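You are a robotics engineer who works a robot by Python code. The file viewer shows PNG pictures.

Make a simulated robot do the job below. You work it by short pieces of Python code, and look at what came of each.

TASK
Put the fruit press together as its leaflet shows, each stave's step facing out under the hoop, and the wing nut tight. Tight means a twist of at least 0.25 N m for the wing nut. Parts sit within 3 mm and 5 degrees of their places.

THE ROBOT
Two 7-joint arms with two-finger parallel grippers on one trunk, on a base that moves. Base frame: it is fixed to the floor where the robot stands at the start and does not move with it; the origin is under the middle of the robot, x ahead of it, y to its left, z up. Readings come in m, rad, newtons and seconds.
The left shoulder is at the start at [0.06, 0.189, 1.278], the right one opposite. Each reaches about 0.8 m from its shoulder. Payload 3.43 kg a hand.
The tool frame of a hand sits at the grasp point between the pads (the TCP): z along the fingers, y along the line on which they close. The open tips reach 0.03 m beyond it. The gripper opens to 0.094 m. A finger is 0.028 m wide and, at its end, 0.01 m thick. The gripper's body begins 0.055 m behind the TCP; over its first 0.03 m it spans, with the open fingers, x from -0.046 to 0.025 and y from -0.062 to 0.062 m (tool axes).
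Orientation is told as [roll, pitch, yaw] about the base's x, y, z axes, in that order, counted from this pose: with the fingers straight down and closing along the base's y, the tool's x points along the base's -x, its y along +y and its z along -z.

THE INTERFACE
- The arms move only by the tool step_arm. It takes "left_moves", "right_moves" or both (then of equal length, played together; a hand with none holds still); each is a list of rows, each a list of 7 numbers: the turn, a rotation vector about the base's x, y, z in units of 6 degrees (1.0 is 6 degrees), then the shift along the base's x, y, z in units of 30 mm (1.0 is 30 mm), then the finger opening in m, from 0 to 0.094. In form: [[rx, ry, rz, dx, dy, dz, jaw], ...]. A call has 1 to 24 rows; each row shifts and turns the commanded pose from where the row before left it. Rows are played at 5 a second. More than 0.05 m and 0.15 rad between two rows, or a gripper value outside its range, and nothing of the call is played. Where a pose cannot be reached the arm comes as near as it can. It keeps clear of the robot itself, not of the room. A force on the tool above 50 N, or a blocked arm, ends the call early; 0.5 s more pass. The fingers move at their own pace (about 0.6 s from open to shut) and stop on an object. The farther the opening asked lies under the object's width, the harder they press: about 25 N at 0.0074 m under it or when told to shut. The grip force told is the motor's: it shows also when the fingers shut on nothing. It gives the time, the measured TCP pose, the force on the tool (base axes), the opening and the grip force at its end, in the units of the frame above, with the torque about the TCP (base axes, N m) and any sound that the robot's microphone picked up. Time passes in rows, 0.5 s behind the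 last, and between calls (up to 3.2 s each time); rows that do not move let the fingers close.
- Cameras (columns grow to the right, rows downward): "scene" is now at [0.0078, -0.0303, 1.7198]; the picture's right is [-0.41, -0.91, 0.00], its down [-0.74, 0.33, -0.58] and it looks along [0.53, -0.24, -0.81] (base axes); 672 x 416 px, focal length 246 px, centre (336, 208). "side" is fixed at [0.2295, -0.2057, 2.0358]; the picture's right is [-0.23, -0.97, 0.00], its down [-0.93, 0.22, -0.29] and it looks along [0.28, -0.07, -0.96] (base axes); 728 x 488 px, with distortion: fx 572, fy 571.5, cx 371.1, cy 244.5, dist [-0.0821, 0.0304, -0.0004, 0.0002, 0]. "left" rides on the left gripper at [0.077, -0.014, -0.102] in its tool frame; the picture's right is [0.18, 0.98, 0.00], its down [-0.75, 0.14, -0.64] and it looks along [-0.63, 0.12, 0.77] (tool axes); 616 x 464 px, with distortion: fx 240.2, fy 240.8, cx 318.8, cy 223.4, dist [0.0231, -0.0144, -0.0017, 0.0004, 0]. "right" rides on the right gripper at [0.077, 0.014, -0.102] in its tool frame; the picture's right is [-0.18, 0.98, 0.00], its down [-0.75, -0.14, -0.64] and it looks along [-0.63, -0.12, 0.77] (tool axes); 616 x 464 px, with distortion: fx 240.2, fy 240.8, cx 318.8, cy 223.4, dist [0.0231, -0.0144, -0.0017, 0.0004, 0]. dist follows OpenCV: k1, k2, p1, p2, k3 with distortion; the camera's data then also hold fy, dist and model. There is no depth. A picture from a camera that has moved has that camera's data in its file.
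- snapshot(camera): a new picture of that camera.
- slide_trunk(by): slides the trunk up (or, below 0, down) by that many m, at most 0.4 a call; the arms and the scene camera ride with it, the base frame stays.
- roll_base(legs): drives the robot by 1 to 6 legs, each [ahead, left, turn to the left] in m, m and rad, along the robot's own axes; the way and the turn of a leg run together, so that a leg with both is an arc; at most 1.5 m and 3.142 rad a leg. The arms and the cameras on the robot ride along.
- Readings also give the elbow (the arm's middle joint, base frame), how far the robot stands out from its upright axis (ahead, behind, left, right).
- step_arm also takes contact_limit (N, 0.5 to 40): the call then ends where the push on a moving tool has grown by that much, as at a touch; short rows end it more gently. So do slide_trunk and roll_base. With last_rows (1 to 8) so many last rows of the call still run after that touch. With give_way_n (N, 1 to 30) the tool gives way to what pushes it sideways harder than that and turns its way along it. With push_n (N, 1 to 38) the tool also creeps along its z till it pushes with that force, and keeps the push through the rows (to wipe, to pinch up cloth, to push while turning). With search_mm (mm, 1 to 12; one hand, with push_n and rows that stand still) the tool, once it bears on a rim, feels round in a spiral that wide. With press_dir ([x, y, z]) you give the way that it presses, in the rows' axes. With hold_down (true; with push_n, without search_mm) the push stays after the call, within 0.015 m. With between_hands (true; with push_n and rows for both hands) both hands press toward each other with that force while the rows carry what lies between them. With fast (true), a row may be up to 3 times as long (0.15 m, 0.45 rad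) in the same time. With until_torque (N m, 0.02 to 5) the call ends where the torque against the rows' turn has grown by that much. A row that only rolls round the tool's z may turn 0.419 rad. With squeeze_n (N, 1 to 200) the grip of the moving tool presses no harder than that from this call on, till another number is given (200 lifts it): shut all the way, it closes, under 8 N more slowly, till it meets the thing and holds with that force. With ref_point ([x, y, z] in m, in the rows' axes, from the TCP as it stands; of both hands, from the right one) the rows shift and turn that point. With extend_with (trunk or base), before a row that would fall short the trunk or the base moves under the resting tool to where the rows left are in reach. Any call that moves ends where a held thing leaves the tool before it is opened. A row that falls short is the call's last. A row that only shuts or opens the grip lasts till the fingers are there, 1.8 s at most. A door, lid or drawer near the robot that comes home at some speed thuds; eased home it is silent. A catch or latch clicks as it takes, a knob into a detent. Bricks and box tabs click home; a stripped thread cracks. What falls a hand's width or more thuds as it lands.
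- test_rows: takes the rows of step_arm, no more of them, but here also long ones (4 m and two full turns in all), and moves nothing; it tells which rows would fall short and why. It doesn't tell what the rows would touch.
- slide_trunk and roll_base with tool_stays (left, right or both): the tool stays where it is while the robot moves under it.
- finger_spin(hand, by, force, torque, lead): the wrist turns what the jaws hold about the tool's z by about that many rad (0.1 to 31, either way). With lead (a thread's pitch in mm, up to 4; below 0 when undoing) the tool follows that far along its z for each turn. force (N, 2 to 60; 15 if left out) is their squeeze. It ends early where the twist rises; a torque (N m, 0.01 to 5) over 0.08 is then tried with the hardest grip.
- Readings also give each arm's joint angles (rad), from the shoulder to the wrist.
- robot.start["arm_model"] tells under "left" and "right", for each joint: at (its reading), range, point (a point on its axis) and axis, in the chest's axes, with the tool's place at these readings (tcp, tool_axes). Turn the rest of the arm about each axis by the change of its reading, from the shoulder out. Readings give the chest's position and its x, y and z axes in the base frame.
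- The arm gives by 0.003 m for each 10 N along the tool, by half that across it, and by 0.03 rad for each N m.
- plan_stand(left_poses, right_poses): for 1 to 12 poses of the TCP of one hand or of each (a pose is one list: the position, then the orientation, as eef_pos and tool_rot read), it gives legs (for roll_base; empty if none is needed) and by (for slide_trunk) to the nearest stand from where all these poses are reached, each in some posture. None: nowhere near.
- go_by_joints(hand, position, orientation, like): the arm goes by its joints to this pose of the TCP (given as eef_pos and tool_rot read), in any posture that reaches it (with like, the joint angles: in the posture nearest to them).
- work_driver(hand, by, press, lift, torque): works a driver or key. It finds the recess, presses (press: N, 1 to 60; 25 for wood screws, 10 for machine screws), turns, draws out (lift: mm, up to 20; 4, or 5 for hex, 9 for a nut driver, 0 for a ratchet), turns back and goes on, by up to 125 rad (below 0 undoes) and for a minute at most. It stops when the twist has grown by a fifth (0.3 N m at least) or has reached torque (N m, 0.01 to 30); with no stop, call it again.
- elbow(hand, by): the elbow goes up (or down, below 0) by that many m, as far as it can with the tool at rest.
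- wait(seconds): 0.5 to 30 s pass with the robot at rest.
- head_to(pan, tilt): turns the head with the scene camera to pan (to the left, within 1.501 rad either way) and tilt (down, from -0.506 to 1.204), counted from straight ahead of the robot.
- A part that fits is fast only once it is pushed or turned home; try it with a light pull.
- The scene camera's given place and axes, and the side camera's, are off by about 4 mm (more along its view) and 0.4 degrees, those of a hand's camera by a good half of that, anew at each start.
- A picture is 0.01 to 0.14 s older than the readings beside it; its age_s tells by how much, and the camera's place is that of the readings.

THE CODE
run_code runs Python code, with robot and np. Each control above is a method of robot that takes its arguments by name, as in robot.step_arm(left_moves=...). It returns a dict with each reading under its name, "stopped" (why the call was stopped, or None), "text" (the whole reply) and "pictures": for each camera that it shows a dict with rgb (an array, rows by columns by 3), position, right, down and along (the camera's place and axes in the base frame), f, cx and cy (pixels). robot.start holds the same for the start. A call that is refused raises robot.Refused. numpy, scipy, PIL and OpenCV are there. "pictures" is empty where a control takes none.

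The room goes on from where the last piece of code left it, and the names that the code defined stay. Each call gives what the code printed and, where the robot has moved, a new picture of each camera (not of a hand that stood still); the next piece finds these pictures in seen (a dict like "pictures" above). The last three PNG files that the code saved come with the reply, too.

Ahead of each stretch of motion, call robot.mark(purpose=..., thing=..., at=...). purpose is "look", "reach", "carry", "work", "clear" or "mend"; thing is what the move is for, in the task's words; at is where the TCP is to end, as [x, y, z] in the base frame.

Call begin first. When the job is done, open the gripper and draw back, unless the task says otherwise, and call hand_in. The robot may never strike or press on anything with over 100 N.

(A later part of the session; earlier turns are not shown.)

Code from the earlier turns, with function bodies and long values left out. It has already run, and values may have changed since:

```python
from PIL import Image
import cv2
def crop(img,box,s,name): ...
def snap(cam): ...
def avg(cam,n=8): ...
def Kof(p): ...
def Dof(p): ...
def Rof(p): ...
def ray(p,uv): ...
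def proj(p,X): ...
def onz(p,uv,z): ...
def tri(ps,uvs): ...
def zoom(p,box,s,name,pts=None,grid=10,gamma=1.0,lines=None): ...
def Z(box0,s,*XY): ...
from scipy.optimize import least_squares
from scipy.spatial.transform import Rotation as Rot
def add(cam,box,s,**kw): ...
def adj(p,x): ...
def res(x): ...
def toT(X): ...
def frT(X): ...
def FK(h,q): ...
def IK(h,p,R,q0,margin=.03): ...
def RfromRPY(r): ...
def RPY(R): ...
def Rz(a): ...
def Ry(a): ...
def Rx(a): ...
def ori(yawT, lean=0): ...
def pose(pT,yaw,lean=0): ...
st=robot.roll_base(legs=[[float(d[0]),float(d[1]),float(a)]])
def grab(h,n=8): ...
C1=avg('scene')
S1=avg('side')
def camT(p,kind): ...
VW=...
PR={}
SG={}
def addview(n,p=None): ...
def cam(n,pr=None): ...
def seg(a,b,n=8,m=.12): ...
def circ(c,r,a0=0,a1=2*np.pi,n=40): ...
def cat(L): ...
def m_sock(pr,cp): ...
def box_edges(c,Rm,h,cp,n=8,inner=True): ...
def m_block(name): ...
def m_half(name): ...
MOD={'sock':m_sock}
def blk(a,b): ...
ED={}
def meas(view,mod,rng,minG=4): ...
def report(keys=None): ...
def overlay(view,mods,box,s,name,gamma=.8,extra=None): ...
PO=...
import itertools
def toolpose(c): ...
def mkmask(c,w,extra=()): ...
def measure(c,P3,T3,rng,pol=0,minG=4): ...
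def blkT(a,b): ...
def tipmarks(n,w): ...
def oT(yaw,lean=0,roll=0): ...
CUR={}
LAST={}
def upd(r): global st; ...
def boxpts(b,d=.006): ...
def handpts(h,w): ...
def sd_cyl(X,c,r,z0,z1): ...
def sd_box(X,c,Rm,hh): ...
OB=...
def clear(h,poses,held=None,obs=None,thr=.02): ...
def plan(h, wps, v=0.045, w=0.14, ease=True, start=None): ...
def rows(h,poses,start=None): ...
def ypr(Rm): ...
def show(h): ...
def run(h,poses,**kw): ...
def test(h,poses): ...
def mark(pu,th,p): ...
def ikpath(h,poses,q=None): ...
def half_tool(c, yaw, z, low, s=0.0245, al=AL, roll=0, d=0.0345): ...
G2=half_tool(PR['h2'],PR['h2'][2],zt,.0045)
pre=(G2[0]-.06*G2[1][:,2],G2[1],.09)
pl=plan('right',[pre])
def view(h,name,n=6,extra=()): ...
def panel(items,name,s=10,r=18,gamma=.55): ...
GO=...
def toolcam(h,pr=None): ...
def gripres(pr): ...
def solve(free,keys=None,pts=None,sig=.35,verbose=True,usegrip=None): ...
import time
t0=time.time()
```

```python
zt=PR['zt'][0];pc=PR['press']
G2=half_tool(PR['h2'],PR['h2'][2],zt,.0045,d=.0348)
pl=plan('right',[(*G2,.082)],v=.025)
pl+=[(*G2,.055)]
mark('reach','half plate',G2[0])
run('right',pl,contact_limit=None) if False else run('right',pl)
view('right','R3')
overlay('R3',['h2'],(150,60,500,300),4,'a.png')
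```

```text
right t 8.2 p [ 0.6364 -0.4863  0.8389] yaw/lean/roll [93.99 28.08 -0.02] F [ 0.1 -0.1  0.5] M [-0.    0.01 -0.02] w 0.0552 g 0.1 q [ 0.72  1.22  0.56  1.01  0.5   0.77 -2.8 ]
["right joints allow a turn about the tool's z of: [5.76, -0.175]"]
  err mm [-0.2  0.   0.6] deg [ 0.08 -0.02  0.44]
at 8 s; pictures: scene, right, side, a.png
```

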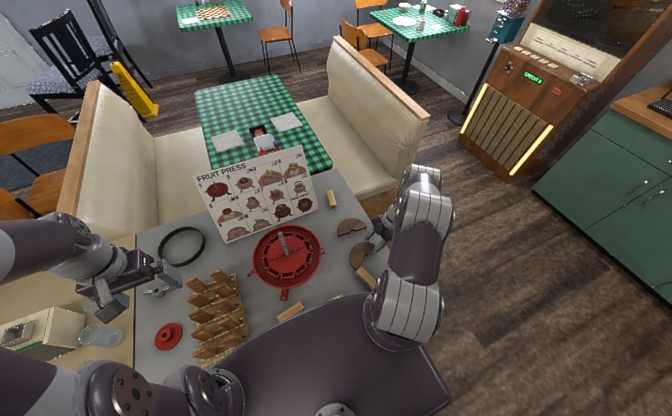

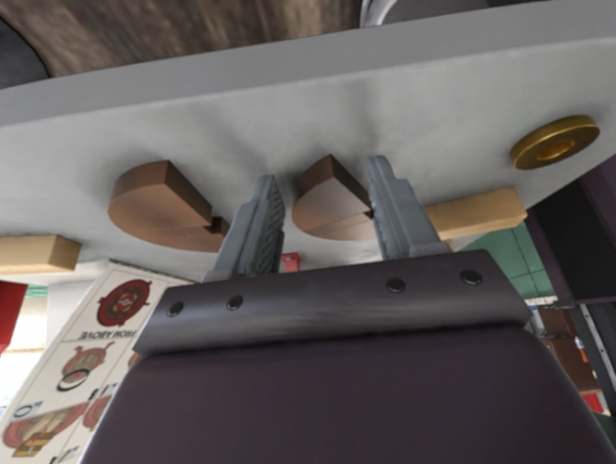

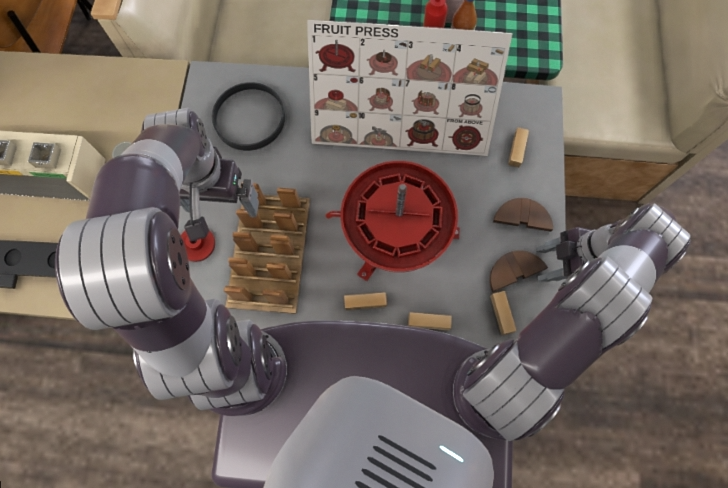

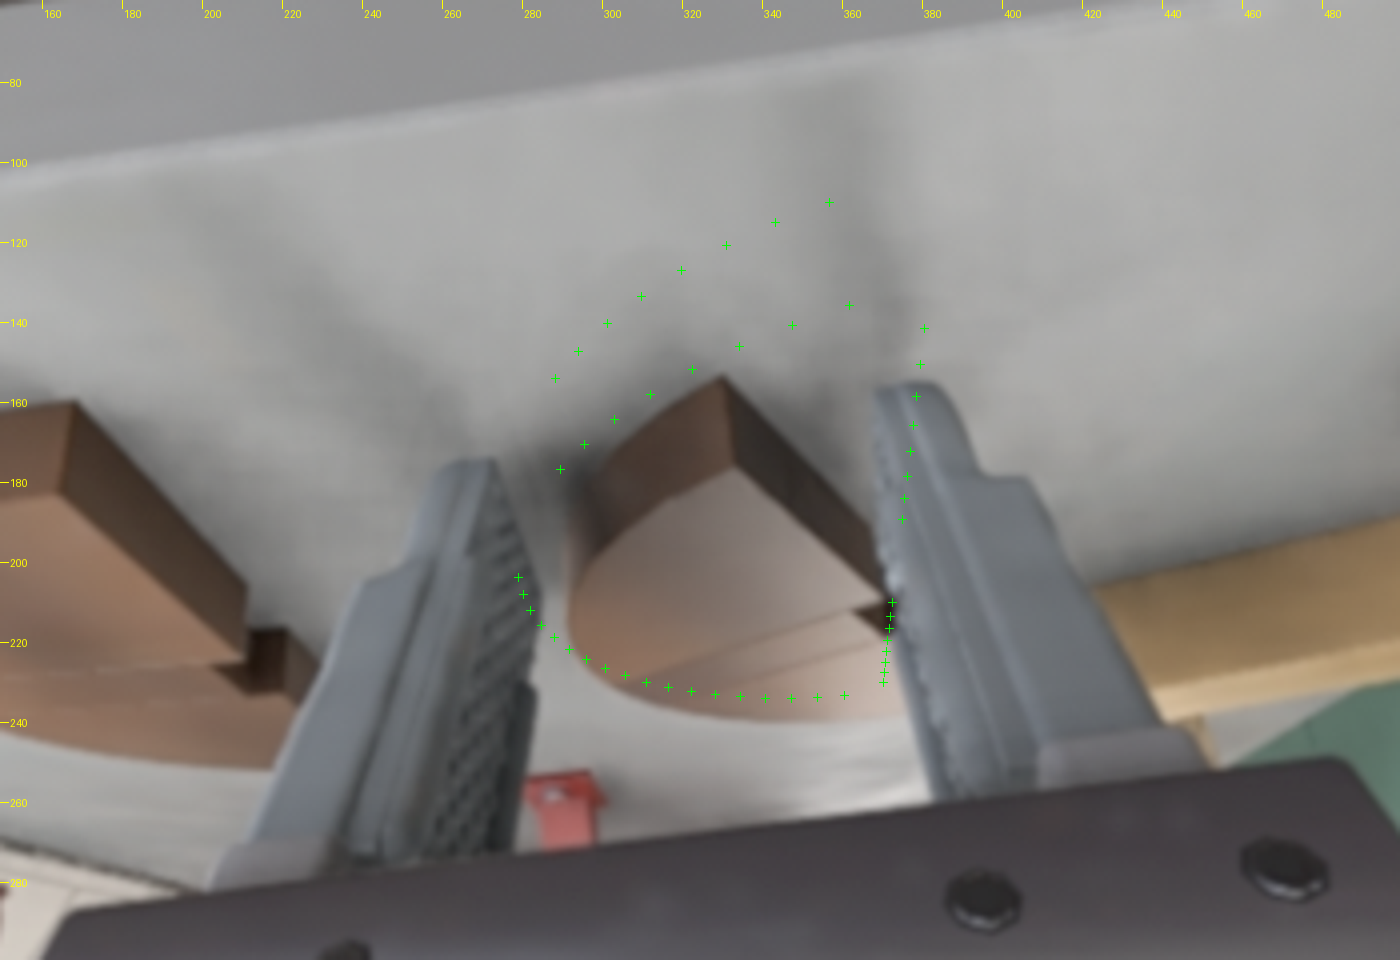

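```python
S2=avg('side');addview('S2',camT(S2,'side'));addview('S1',camT(S1,'side'))
def wire(c,t,Rt,b):
    L=[]
    cs=np.array(list(itertools.product(*b)))
    for i in range(8):
        for j in range(i):
            if np.sum(cs[i]!=cs[j])==1:L.append(proj(c,cs[[i,j]]@Rt.T+t))
    return L
t,Rt=toolpose(VW['L1']);c=cam('S1')
L=wire(c,t,Rt,((-.046,.025),(-.05,.05),(-.085,-.055)))+wire(c,t,Rt,((-.046,.025),(-.05,.05),(-.12,-.119)))+wire(c,t,Rt,((-.014,.014),(-.047,-.057),(-.03,.03)))
zoom(S1,(150,100,290,260),7,'a.png',gamma=.7,lines=L)
addview('C1b',camT(C1,'scene'));c=cam('C1')
L=wire(c,t,Rt,((-.046,.025),(-.05,.05),(-.085,-.055)))+wire(c,t,Rt,((-.046,.025),(-.05,.05),(-.12,-.119)))+wire(c,t,Rt,((-.014,.014),(-.047,-.057),(-.03,.03)))
zoom(C1,(40,200,200,340),8,'b.png',gamma=.6,lines=L)
t,Rt=CUR['right'];c=cam('S2')
L=wire(c,t,Rt,((-.046,.025),(-.05,.05),(-.085,-.055)))+wire(c,t,Rt,((-.046,.025),(-.05,.05),(-.12,-.119)))
zoom(S2,(480,190,660,345),7,'c.png',gamma=.7,lines=L)
```

```text
at 8 s; pictures: a.png, b.png, c.png
```

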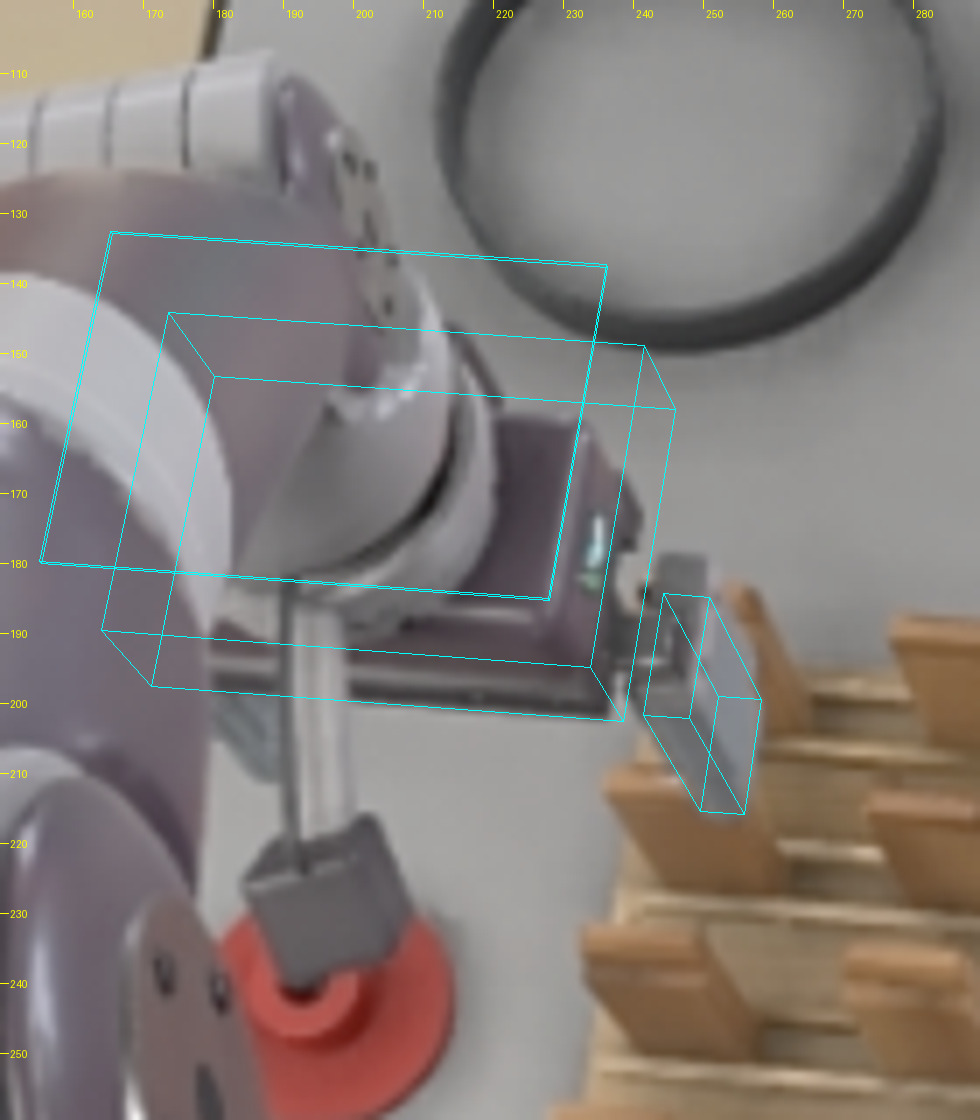

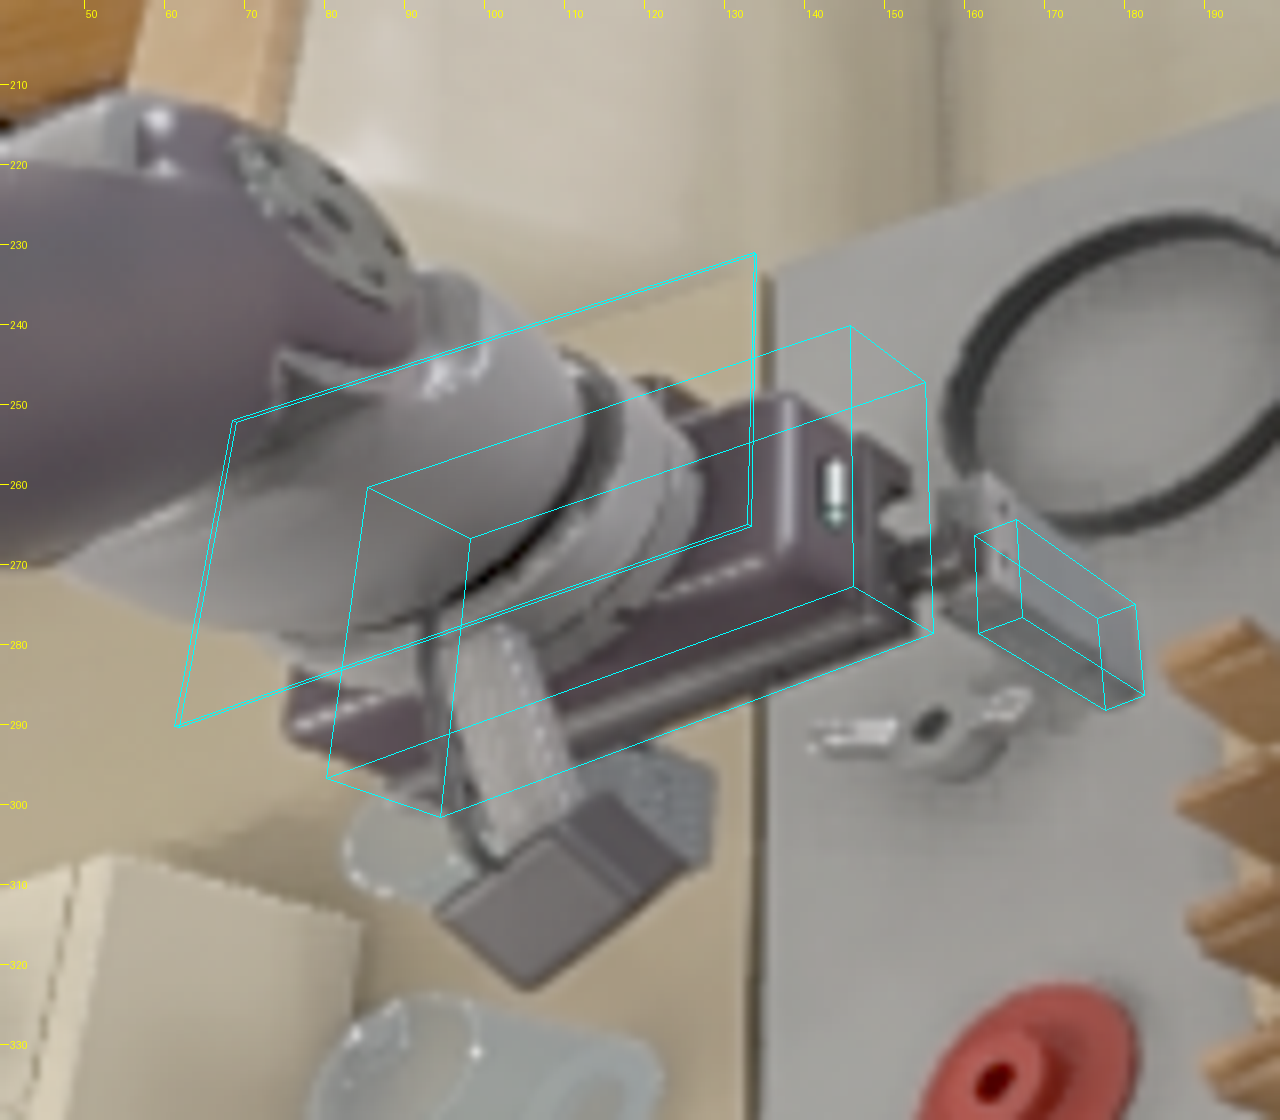

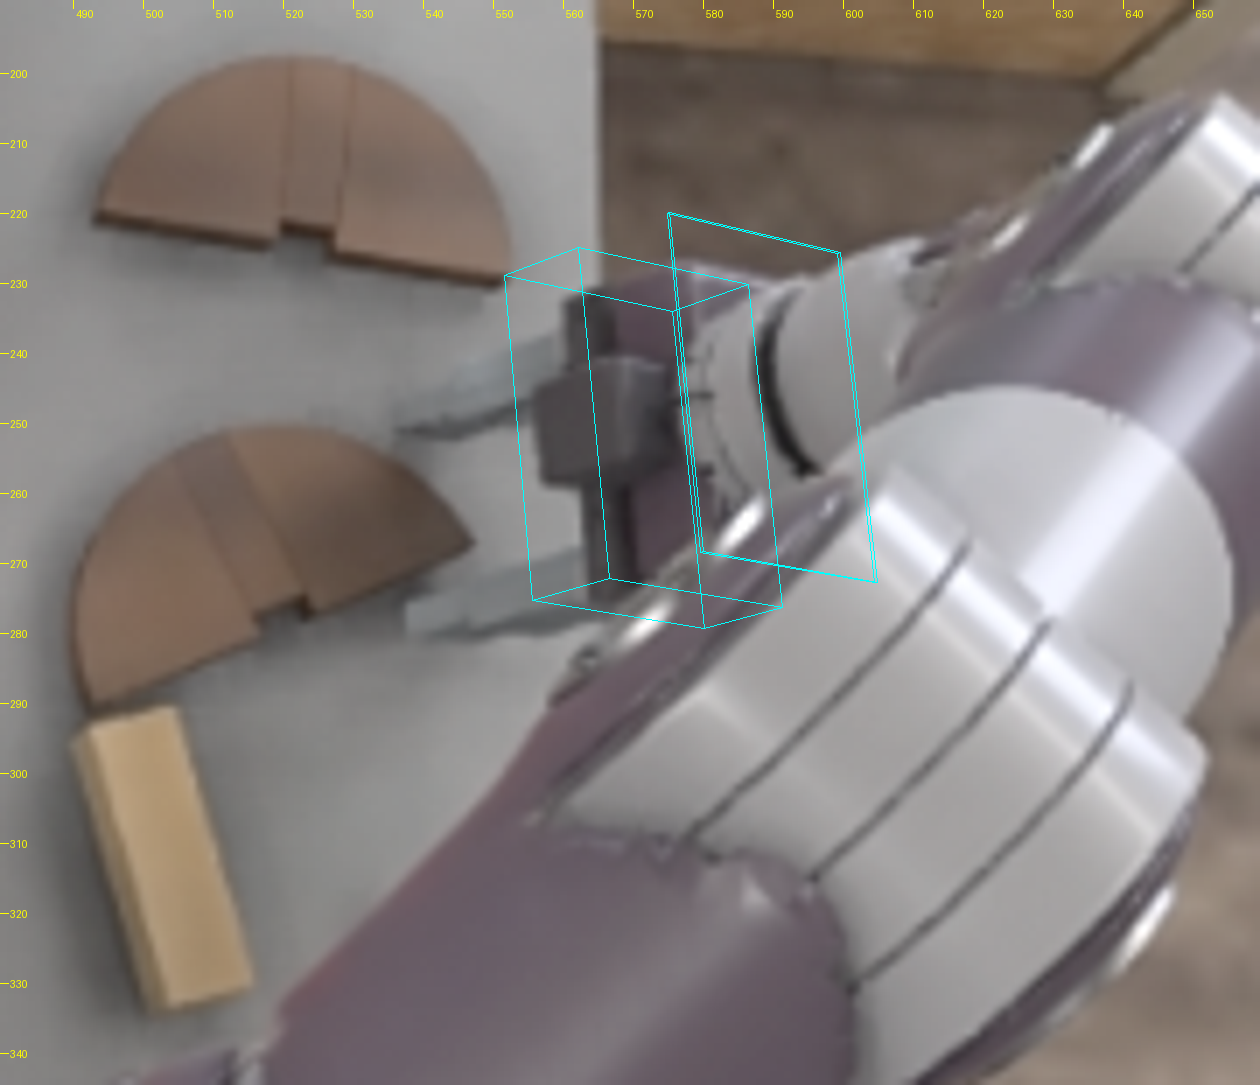

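```python
BODY=np.concatenate([boxpts(((-.027,.027),(-.049,.049),(-.115,-.055))),boxpts(((-.047,-.025),(-.022,.022),(-.115,-.055))),boxpts(((-.04,.04),(-.04,.04),(-.25,-.115)),.01)])
CAMB=boxpts(((.06,.105),(-.02,.02),(-.135,-.088)),.008)
def handpts(h,w):
    s=1 if h=='right' else -1
    D={'fing':np.concatenate([boxpts(((-.014,.014),(k*w/2,k*(w/2+.01)),(.005,.03)),.003) for k in(-1,1)]+[boxpts(((-.015,.015),(k*w/2,k*(w/2+.016)),(-.06,.005)),.004) for k in(-1,1)])}
    D['body']=BODY;D['cam']=CAMB+[0,.014*s,0];return D
q=onz(cam('S2'),Z((480,190),7,(92,711),(474,542)),.816)
PR['h2b']=blkT(q[1],q[0])-[.002,.001,np.pi/2];PR['bC2']=PR['bC']+[-.003,.002,0]
MOD['h2b']=m_half('h2b');MOD['bC2']=m_block('bC2')
def m_rim(pr,cp):
    c=np.r_[pr['press'][:2],pr['rim'][2]];L=[]
    P_,T_=circ(c,pr['rim'][0],n=60);nr=(P_-c)/pr['rim'][0];fa=np.sum(nr*(cp-P_),1)/np.linalg.norm(cp-P_,axis=1)
    L.append((P_,T_,0*P_,fa<-.02));P_,T_=circ(c,pr['rim'][1],n=60);L.append((P_,T_,nr,np.ones(60,bool)))
    return cat(L)
MOD['rim']=m_rim;PR['rim']=np.array([.12,.115,.898])
K=[('S2','h2b'),('R3','h2b'),('S2','bC2'),('R3','bC2'),('R3','h1'),('S','rim'),('L1','rim'),('R1','rim'),('C1','rim')]
for rng in(4,2.5,1.5):
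    for v,m in K:meas(v,m,rng,3)
    solve(['h2b','bC2','rim','v_R3'],K,[],verbose=rng==1.5)
report(K);print(PR['v_R3'])
overlay('R3',['h2b','h1','bC2'],(100,60,560,300),3,'a.png');overlay('L1',['rim'],(45,20,255,205),5,'b.png')
```

```text
h2b [ 0.5953 -0.4276  0.4172] +- [0.0006 0.0002 1.3479]
bC2 [ 0.519  -0.3883  0.2974] +- [0.0003 0.0002 0.0076]
rim [0.119  0.119  0.8961] +- [0.0002 0.0001 0.0002]
S2 h2b 21 0.10 | R3 h2b 28 0.18 | S2 bC2 30 0.12 | R3 bC2 17 0.50 | R3 h1 37 0.17 | S rim 95 0.12 | L1 rim 69 0.20 | R1 rim 56 0.12 | C1 rim 93 0.42 | 
[ 0.0005  0.0003 -0.0002 -0.0004  0.     -0.0007]
at 8 s; pictures: a.png, b.png
```

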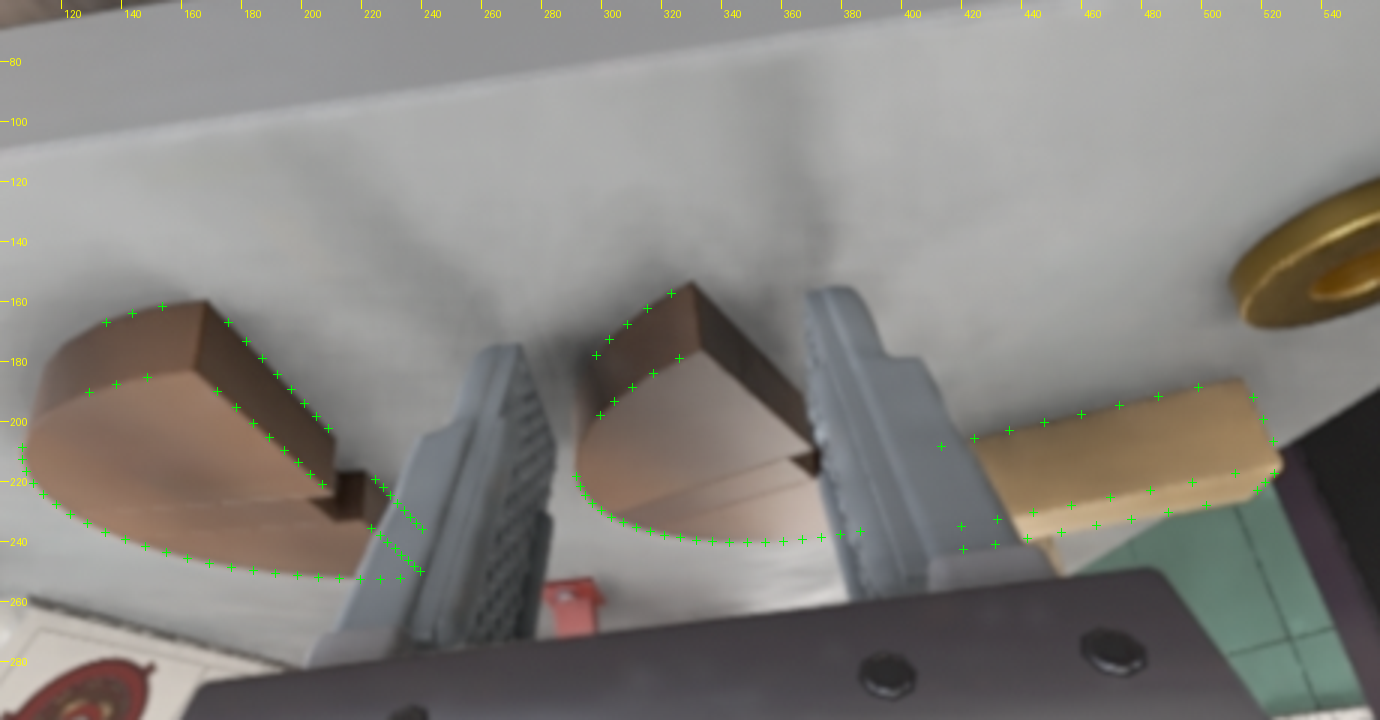

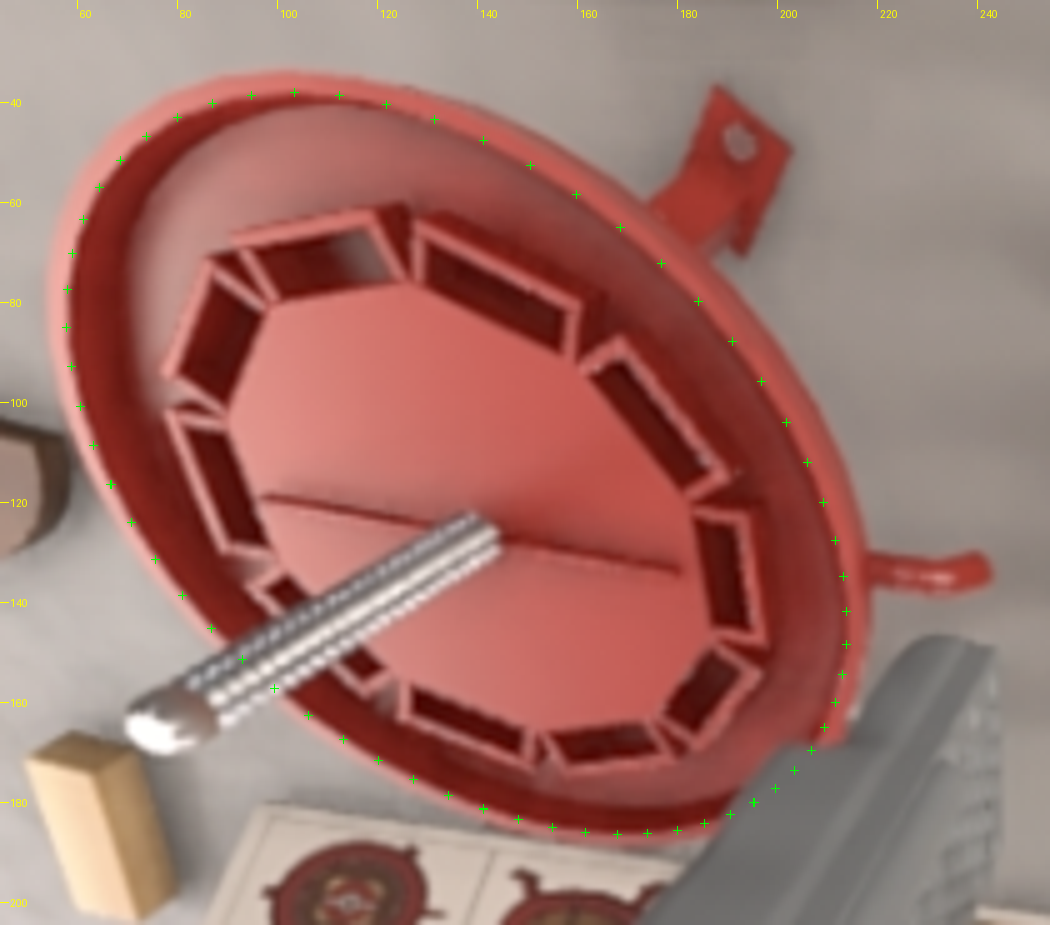

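```python
OB['tray']=lambda X:sd_cyl(X,PR['press'],.125,.8,PR['press'][2])
def half_v(c,yaw,z,side,low=.002,d=.0352):
    return np.array([c[0],c[1],z+low+.0302])+Rz(yaw)@np.array([d,0,0]),oT(np.degrees(yaw)+side*90,0)
G2=half_v(PR['h2b'],PR['h2b'][2],zt,1)
p,Rm=CUR['right']
pl=plan('right',[(p+[0,0,.03],None,.075,.012),(G2[0]+[0,0,.028],G2[1],.084,.012),(*G2,.084)],v=.025)
hb={'h2':lambda X:sd_box(X,np.r_[PR['h2b'][:2],zt+.0075]+Rz(PR['h2b'][2])@[.035,0,0],Rz(PR['h2b'][2]),np.array([.033,.068,.0076]))}
print(len(pl),[ (i,clear('right',[x],obs=hb,thr=.005)) for i,x in enumerate(pl)]);test('right',pl)
mark('mend','half plate',G2[0])
run('right',pl)
view('right','R4');overlay('R4',['h2b'],(150,60,500,300),4,'a.png')
```

```text
8 [(0, {}), (1, {}), (2, {}), (3, {}), (4, {}), (5, {}), (6, {}), (7, {})]
test: every row is in reach
right t 10.2 p [ 0.6283 -0.4126  0.8338] yaw/lean/roll [113.47  -0.15  -0.04] F [ 0.2 -0.2  0.3] M [-0.   -0.05  0.  ] w 0.084 g 0.1 q [ 0.35  0.98  0.73  1.44  0.3  -0.   -2.63]
["right joints allow a turn about the tool's z of: [6.283, -3.491]"]
  err mm [0.8 0.7 0.8] deg [-0.12 -0.1  -0.43]
at 10 s; pictures: scene, right, side, a.png
```

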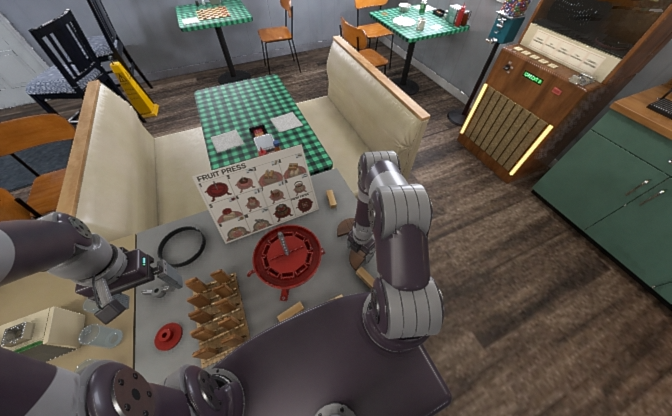

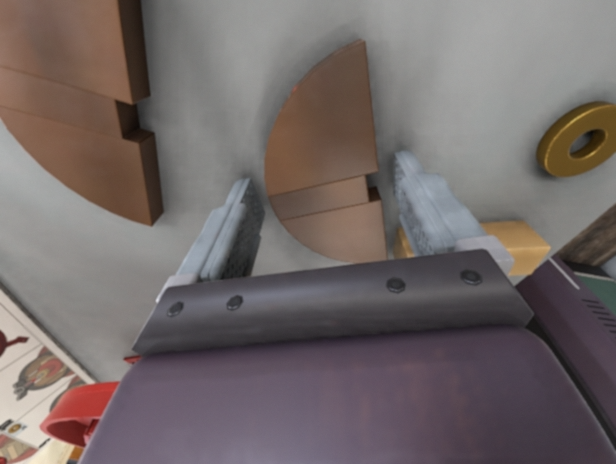

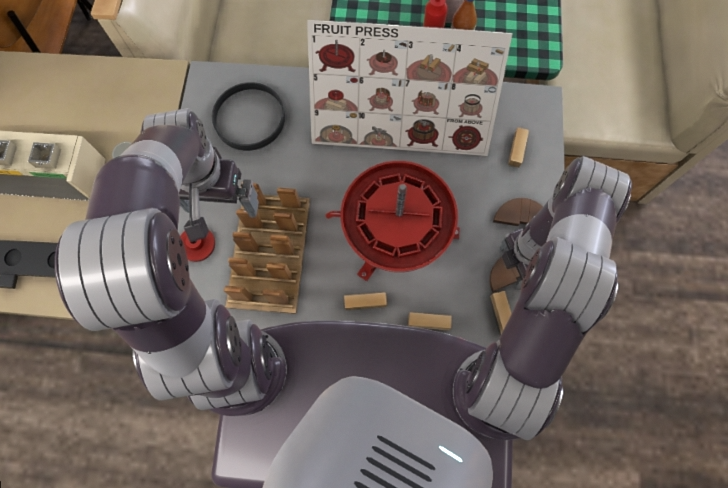

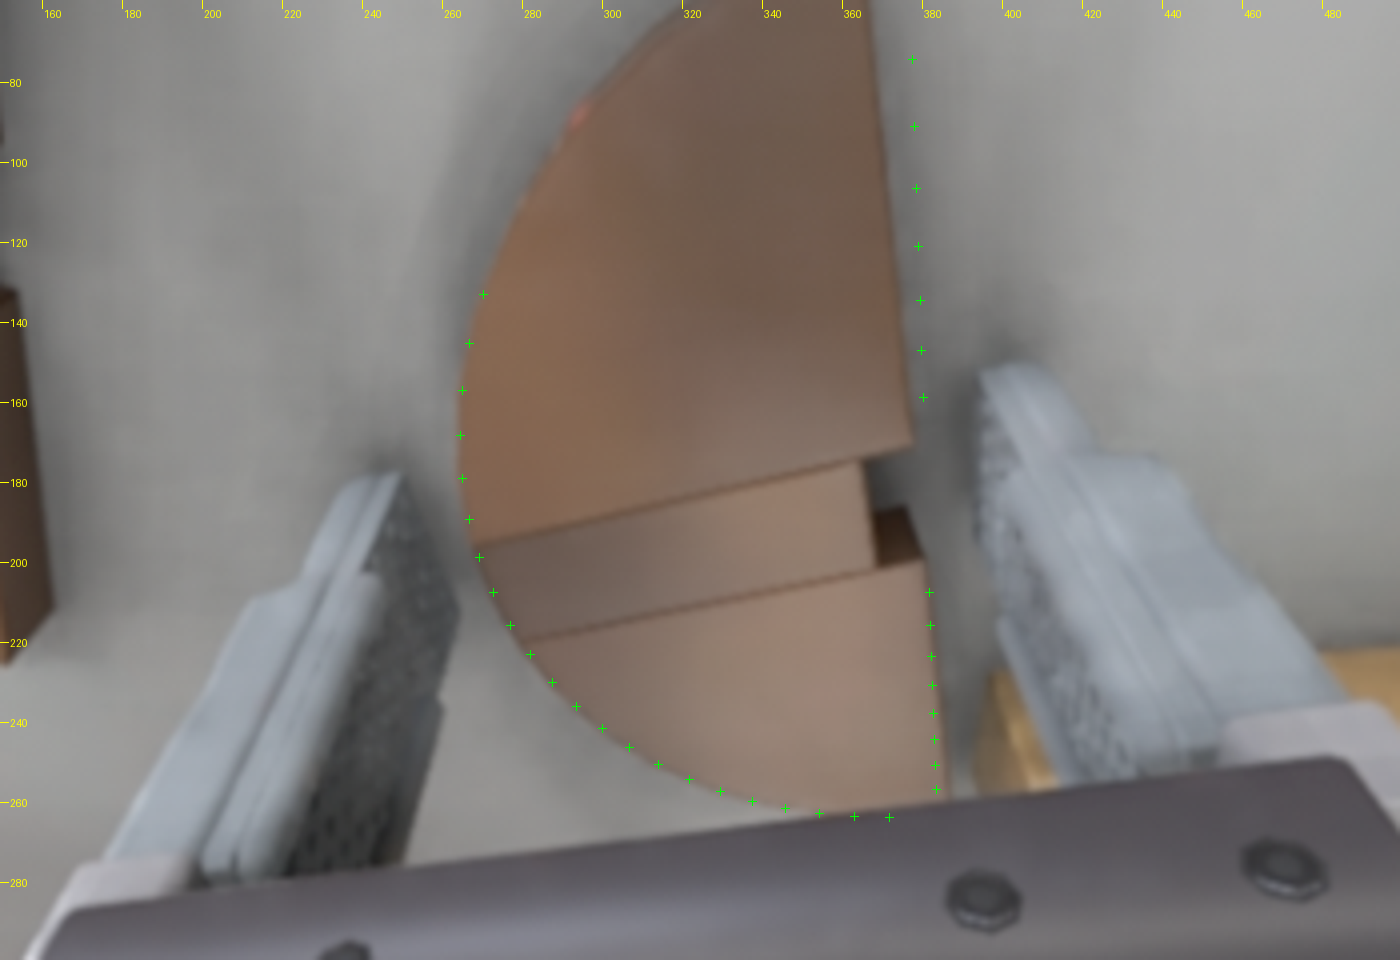

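```python
q=onz(cam('R4'),Z((150,60),4,(912,446),(923,557),(862,459),(876,568),(868,0)),zt+.0153);print(q,np.linalg.norm(q[0]-q[1]))
PR['h2b'][2]=np.arctan2(*(q[1]-q[4])[1::-1])-np.pi/2
K=[('S2','h2b'),('R3','h2b'),('R4','h2b'),('R4','h1')]
for rng in(4,2):
    for v,m in K:meas(v,m,rng,3)
    solve(['h2b','v_R4'],K,[],verbose=rng==2)
report(K);print(PR['v_R4'])
G2=half_v(PR['h2b'],PR['h2b'][2],zt,1);print(G2[0])
mark('reach','half plate',G2[0])
run('right',[(*G2,.074),(*G2,.05)])
view('right','R5');overlay('R5',['h2b'],(150,30,500,300),3,'a.png')
```

```text
[[ 0.6029 -0.4343  0.8161]
 [ 0.5946 -0.4178  0.8161]
 [ 0.6089 -0.431   0.8161]
 [ 0.6007 -0.4144  0.8161]
 [ 0.626  -0.4801  0.8161]] 0.01852149928362104
h2b [ 0.5953 -0.4272  0.4654] +- [0.0001 0.0001 0.0024]
S2 h2b 20 0.08 | R3 h2b 27 0.15 | R4 h2b 29 0.22 | R4 h1 38 0.15 | 
[ 0.0005 -0.     -0.0006  0.0002  0.0006 -0.0003]
[ 0.6268 -0.4114  0.833 ]
right t 11.0 p [ 0.6277 -0.4118  0.8338] yaw/lean/roll [116.94  -0.04   0.1 ] F [ 0.3 -1.2  3. ] M [-0.02 -0.01 -0.04] w 0.0647 g 24.7 q [ 0.35  0.98  0.73  1.44  0.26 -0.   -2.66]
["right joints allow a turn about the tool's z of: [6.283, -3.316]"]
  err mm [ 0.9 -0.5  0.7] deg [-0.08  0.07  0.28]
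at 11 s; pictures: scene, right, side, a.png
```

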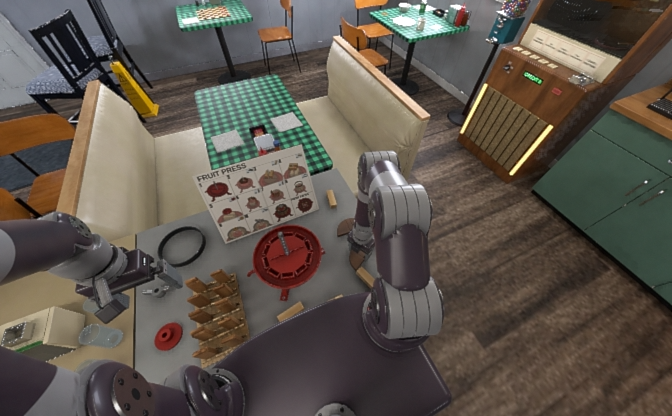

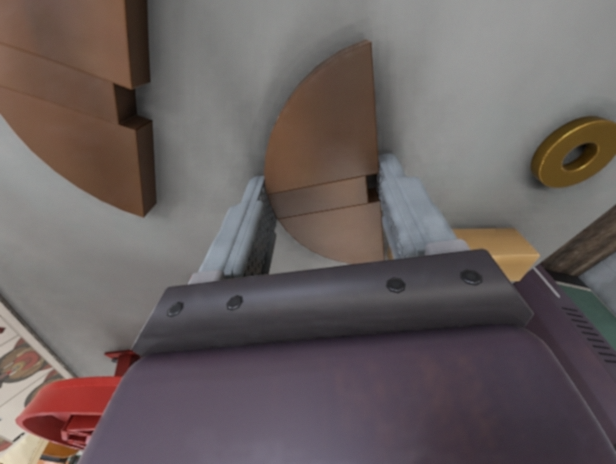

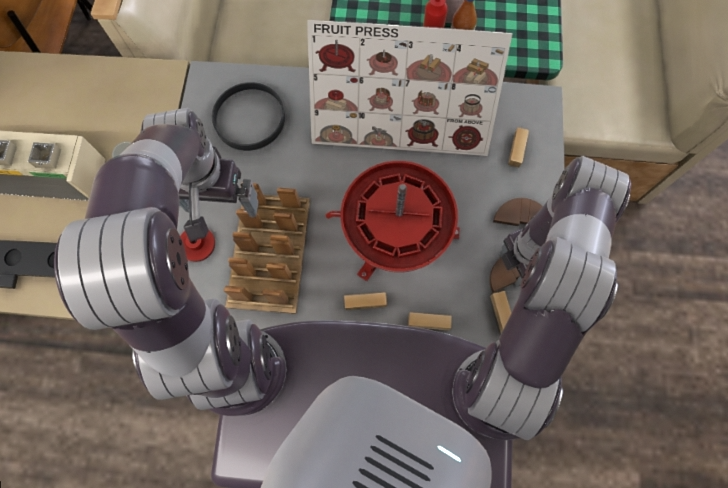

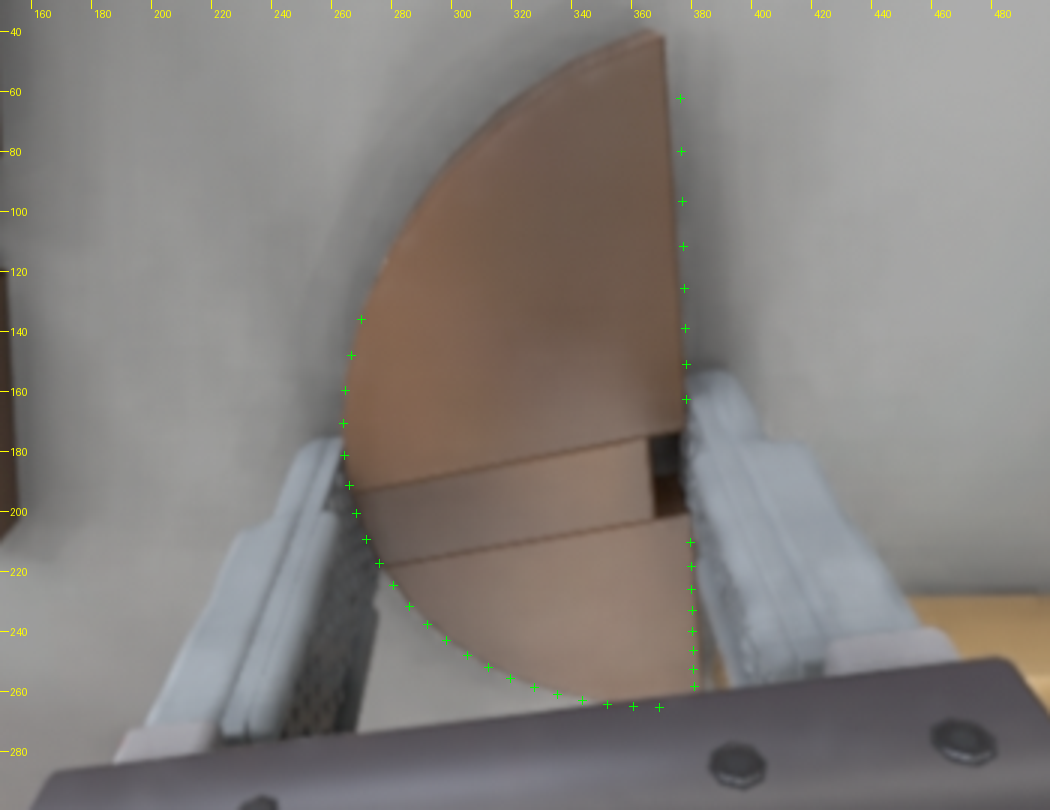

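```python
PR['h2c']=PR['h2b']+[0,0,.025];MOD['h2c']=m_half('h2c')
K=[('R5','h2c')]
for rng in(4,2):
    meas('R5','h2c',rng,3);solve(['h2c'],K,[],verbose=rng==2)
def inhand(view,c,Rm):
    t,Rt=toolpose(VW[view]);return Rt.T@(np.array(c)-t),Rt.T@Rm
def toolfor(ih,c,Rm):
    Rt=Rm@ih[1].T;return np.array(c)-Rt@ih[0],Rt
IH=inhand('R5',np.r_[PR['h2c'][:2],zt],Rz(PR['h2c'][2]));print(IH[0])
pc=PR['press'];E=Rz(pc[3])[:,0]
P2=toolfor(IH,pc[:3]-.030*E,Rz(np.pi+pc[3]));print(P2[0],ypr(P2[1]))
held=np.concatenate([circ([0,0,z],.068,-1.55,1.55,20)[0] for z in(0,.015)]+[seg([.002,-.068,z],[.002,.068,z],20,0)[0] for z in(0,.015)])@IH[1].T+IH[0]
p,Rm=CUR['right']
pl=plan('right',[(p+[0,0,.06],None,None,.03),([.585,-.33,.975],oT(15),None,.05),(P2[0]+[-.02,-.01,.04],oT(-80),None,.02),(P2[0]+[-.004,0,.014],P2[1],None)])
print(len(pl),clear('right',pl,held));test('right',pl);print(ikpath('right',pl)[::4].round(2))
```

```text
h2c [ 0.5954 -0.4277  0.4908] +- [0.0001 0.0002 0.0025]
[-0.0001  0.0349  0.0331]
[ 0.6333 -0.1463  0.9313] [-91.41  -0.04   0.1 ]
29 {('fing', 'tray'): (0.017, 28), ('body', 'screw'): (0.0122, 28), ('held', 'tray'): (0.014, 28)}
test: every row is in reach
[[ 0.35  0.92  0.67  1.56  0.27 -0.01 -2.66  0.  ]
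 [ 0.29  0.71  0.69  1.74  0.53 -0.   -2.41  0.  ]
 [ 0.22  0.56  0.78  1.8   0.84 -0.   -2.1   0.  ]
 [ 0.13  0.45  0.81  1.88  1.16 -0.   -1.78  0.  ]
 [-0.03  0.43  0.76  1.95  1.52 -0.   -1.42  0.  ]
 [-0.24  0.56  0.57  2.01  1.9  -0.   -1.04  0.  ]
 [-0.42  0.89  0.02  2.23  2.27 -0.   -0.67  0.  ]
 [-0.49  1.11 -0.21  2.2   2.83 -0.04 -0.75  0.  ]]
at 11 s; pictures: scene, side
```

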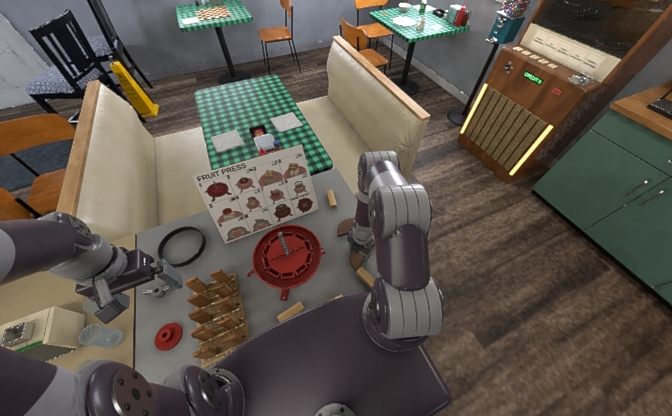

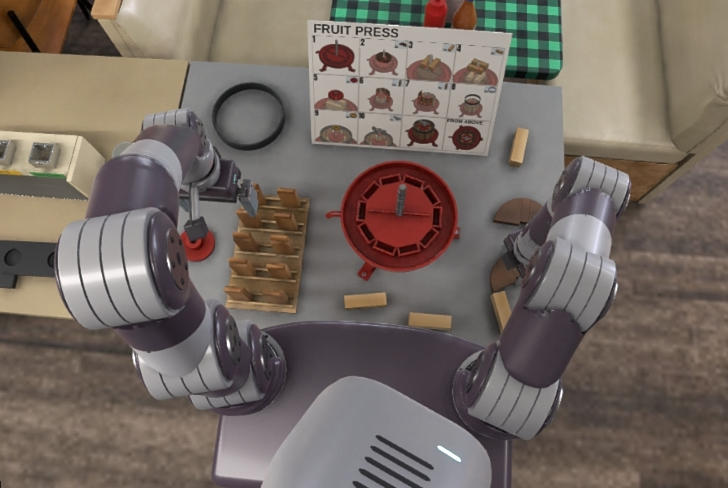

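```python
def plan24(h,wps,v=.045,w=.14,**k):
    for i in range(30):
        pl=plan(h,wps,v,w,**k)
        if len(pl)<=24:break
        w*=1.04;v*=1.02
    return pl
def needfast(h,pl):
    r=np.array(rows(h,pl));return bool((np.linalg.norm(r[:,:3],axis=1)*np.radians(6)>.149).any() or (np.linalg.norm(r[:,3:6],axis=1)*.03>.0495).any())
def go(h,pl,**kw):
    if needfast(h,pl):kw['fast']=True
    return run(h,pl,**kw)
pl=plan24('right',[(p+[0,0,.06],None,None,.03),([.585,-.33,.975],oT(15),None,.05),(P2[0]+[-.025,-.01,.04],oT(-80),None,.02),(P2[0]+[-.004,0,.014],P2[1],None)])
mark('carry','half plate',P2[0])
go('right',pl)
view('right','R6');overlay('R6',['sock','rim'],(100,0,616,300),2.7,'a.png',extra=held@CUR['right'][1].T+CUR['right'][0])
```

```text
right t 17.5 p [ 0.6282 -0.146   0.9448] yaw/lean/roll [-91.24  -0.08  -0.12] F [ 0.5 -0.8 -0.8] M [-0.02  0.    0.02] w 0.0647 g 24.9 q [-0.48  0.44  1.04  1.38  0.01  0.28  2.06]
["right joints allow a turn about the tool's z of: [0.873, -5.061]"]
  err mm [-1.2  0.3 -0.5] deg [0.04 0.22 0.16]
at 18 s; pictures: scene, right, side, a.png
```

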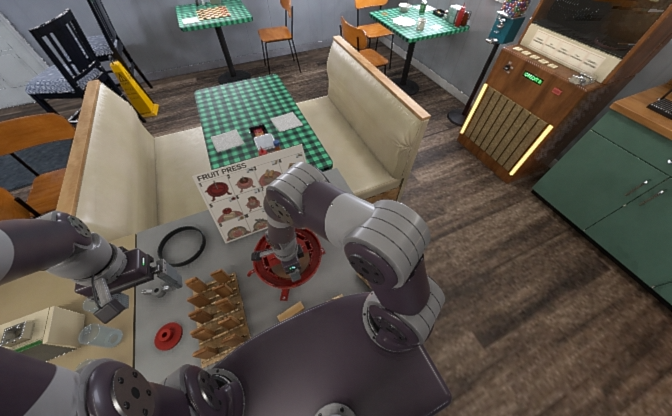

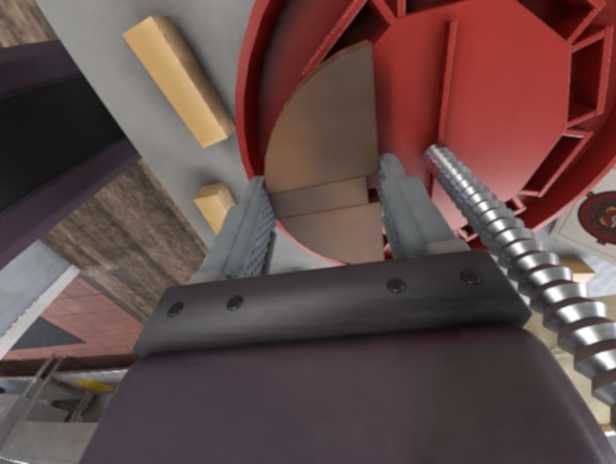

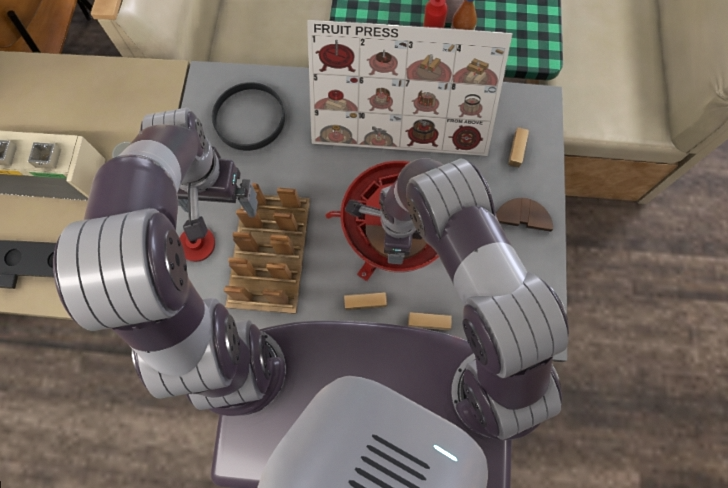

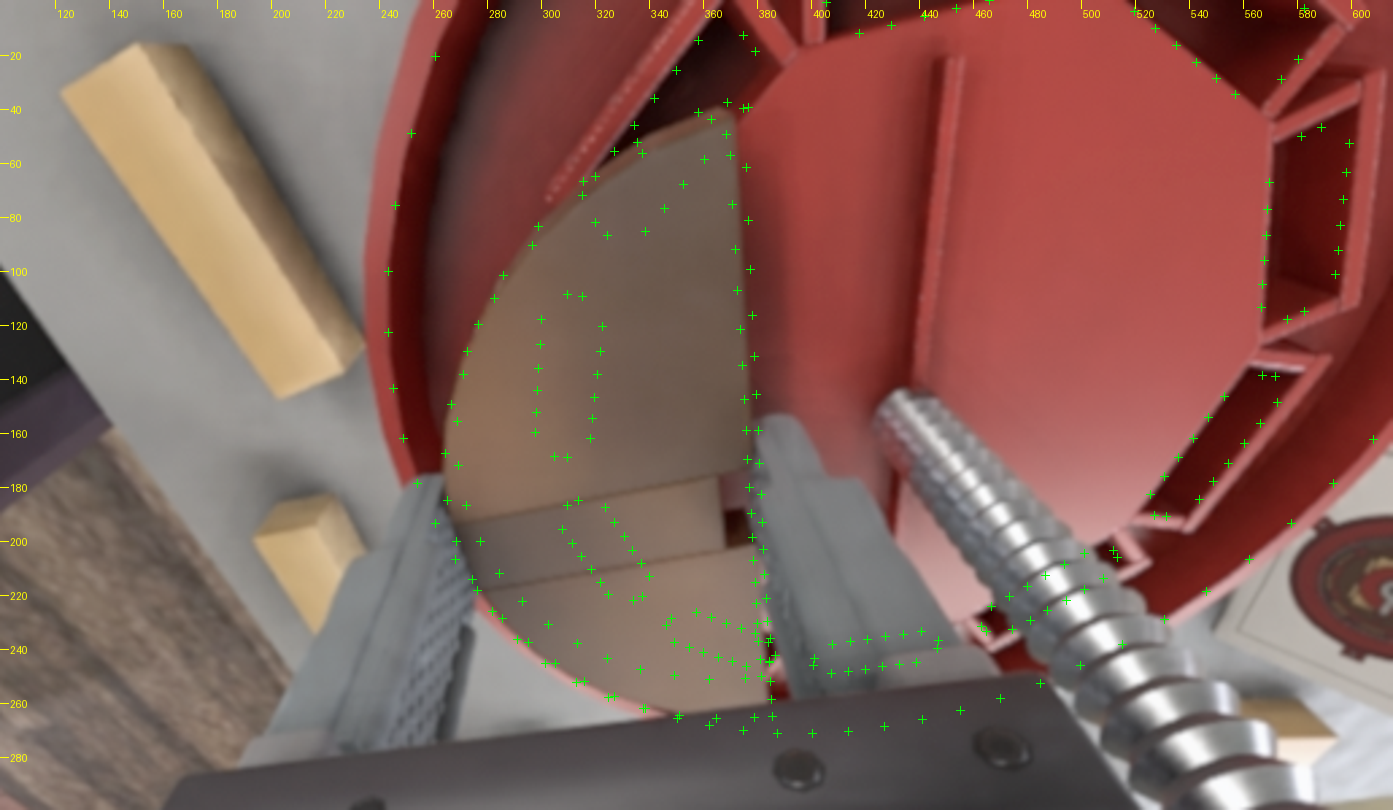

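```python
def maskpts(name,X,dil=5):
    c=cam(name);m=np.zeros(c['rgb'].shape[:2],np.uint8);X=X[(X-c['position'])@c['along']>.02]
    n=(X-c['position'])@Rof(c).T;X=X[np.hypot(n[:,0],n[:,1])/n[:,2]<1.9]
    if len(X)<3:return
    cv2.fillConvexPoly(m,cv2.convexHull(np.clip(proj(c,X),-2000,2000).astype(np.int32)),1)
    VW[name]['mask']=VW[name].get('mask',False)|(cv2.dilate(m,np.ones((dil,dil)))>0)
def screwpts(): return np.concatenate([circ(np.r_[PR['press'][:2],z],.009,n=8)[0] for z in np.linspace(.898,1.045,12)])
maskpts('R6',held@CUR['right'][1].T+CUR['right'][0],9);maskpts('R6',screwpts())
for v,m in[('S','rim'),('L1','rim'),('R1','rim'),('C1','rim')]:del ED[v,m]
for k in [k for k in ED if k[1]=='h2c']:del ED[k]
PR.pop('h2c');PR.pop('rim')if False else None
for rng in(3,1.5):
    meas('R6','sock',rng);meas('R6','bA',rng)
    solve([k for k in PR if k!='rim'],verbose=['press','zt','m_right','m_left','bA','hdim','bdim','h1'] if rng<2 else False)
report([('R6','sock'),('R6','bA')]);print(PR['v_R6'])
c=cam('R6');print(onz(c,Z((100,0),2.7,(947,57),(963,57),(914,350),(928,350)),PR['press'][2]+.002))
pc=PR['press']
zs=np.arange(.90,1.045,.01);ex=np.array([np.r_[pc[:2],z]+[-.008*.7,.008*.7,0] for z in zs])
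overlay('R6',['sock'],(400,0,616,464),3,'a.png',extra=ex)
```

```text
m_left [-0.0016  0.0005 -0.0029 -0.0022 -0.0001 -0.0008] +- [0.0002 0.0004 0.0005 0.0011 0.0007 0.0008]
m_right [-0.002  -0.0014  0.0009 -0.0009 -0.0029  0.0006] +- [0.0002 0.0004 0.0005 0.0008 0.0007 0.0006]
press [ 0.6986 -0.147   0.898  -0.0022  0.0717  0.0856  0.0189] +- [0.0002 0.0002 0.0006 0.0016 0.0001 0.0001 0.0001]
zt [0.8] +- [0.0005]
bdim [0.0894 0.0276 0.0268] +- [0.0001 0.0001 0.0001]
hdim [0.0677 0.0028 0.0155 0.0089 0.009 ] +- [0.0002 0.0002 0.0001 0.001  0.001 ]
bA [ 0.5221 -0.0888  1.7345] +- [0.0002 0.0002 0.0026]
h1 [ 0.722  -0.4315 -0.0912] +- [0.0003 0.0003 0.0015]
R6 sock 48 0.18 | R6 bA 35 0.27 | 
[ 0.     -0.0001  0.0003 -0.     -0.0005 -0.0001]
[[ 0.6994 -0.0815  0.9   ]
 [ 0.702  -0.082   0.9   ]
 [ 0.699  -0.1308  0.9   ]
 [ 0.702  -0.1314  0.9   ]]
at 18 s; pictures: a.png
```

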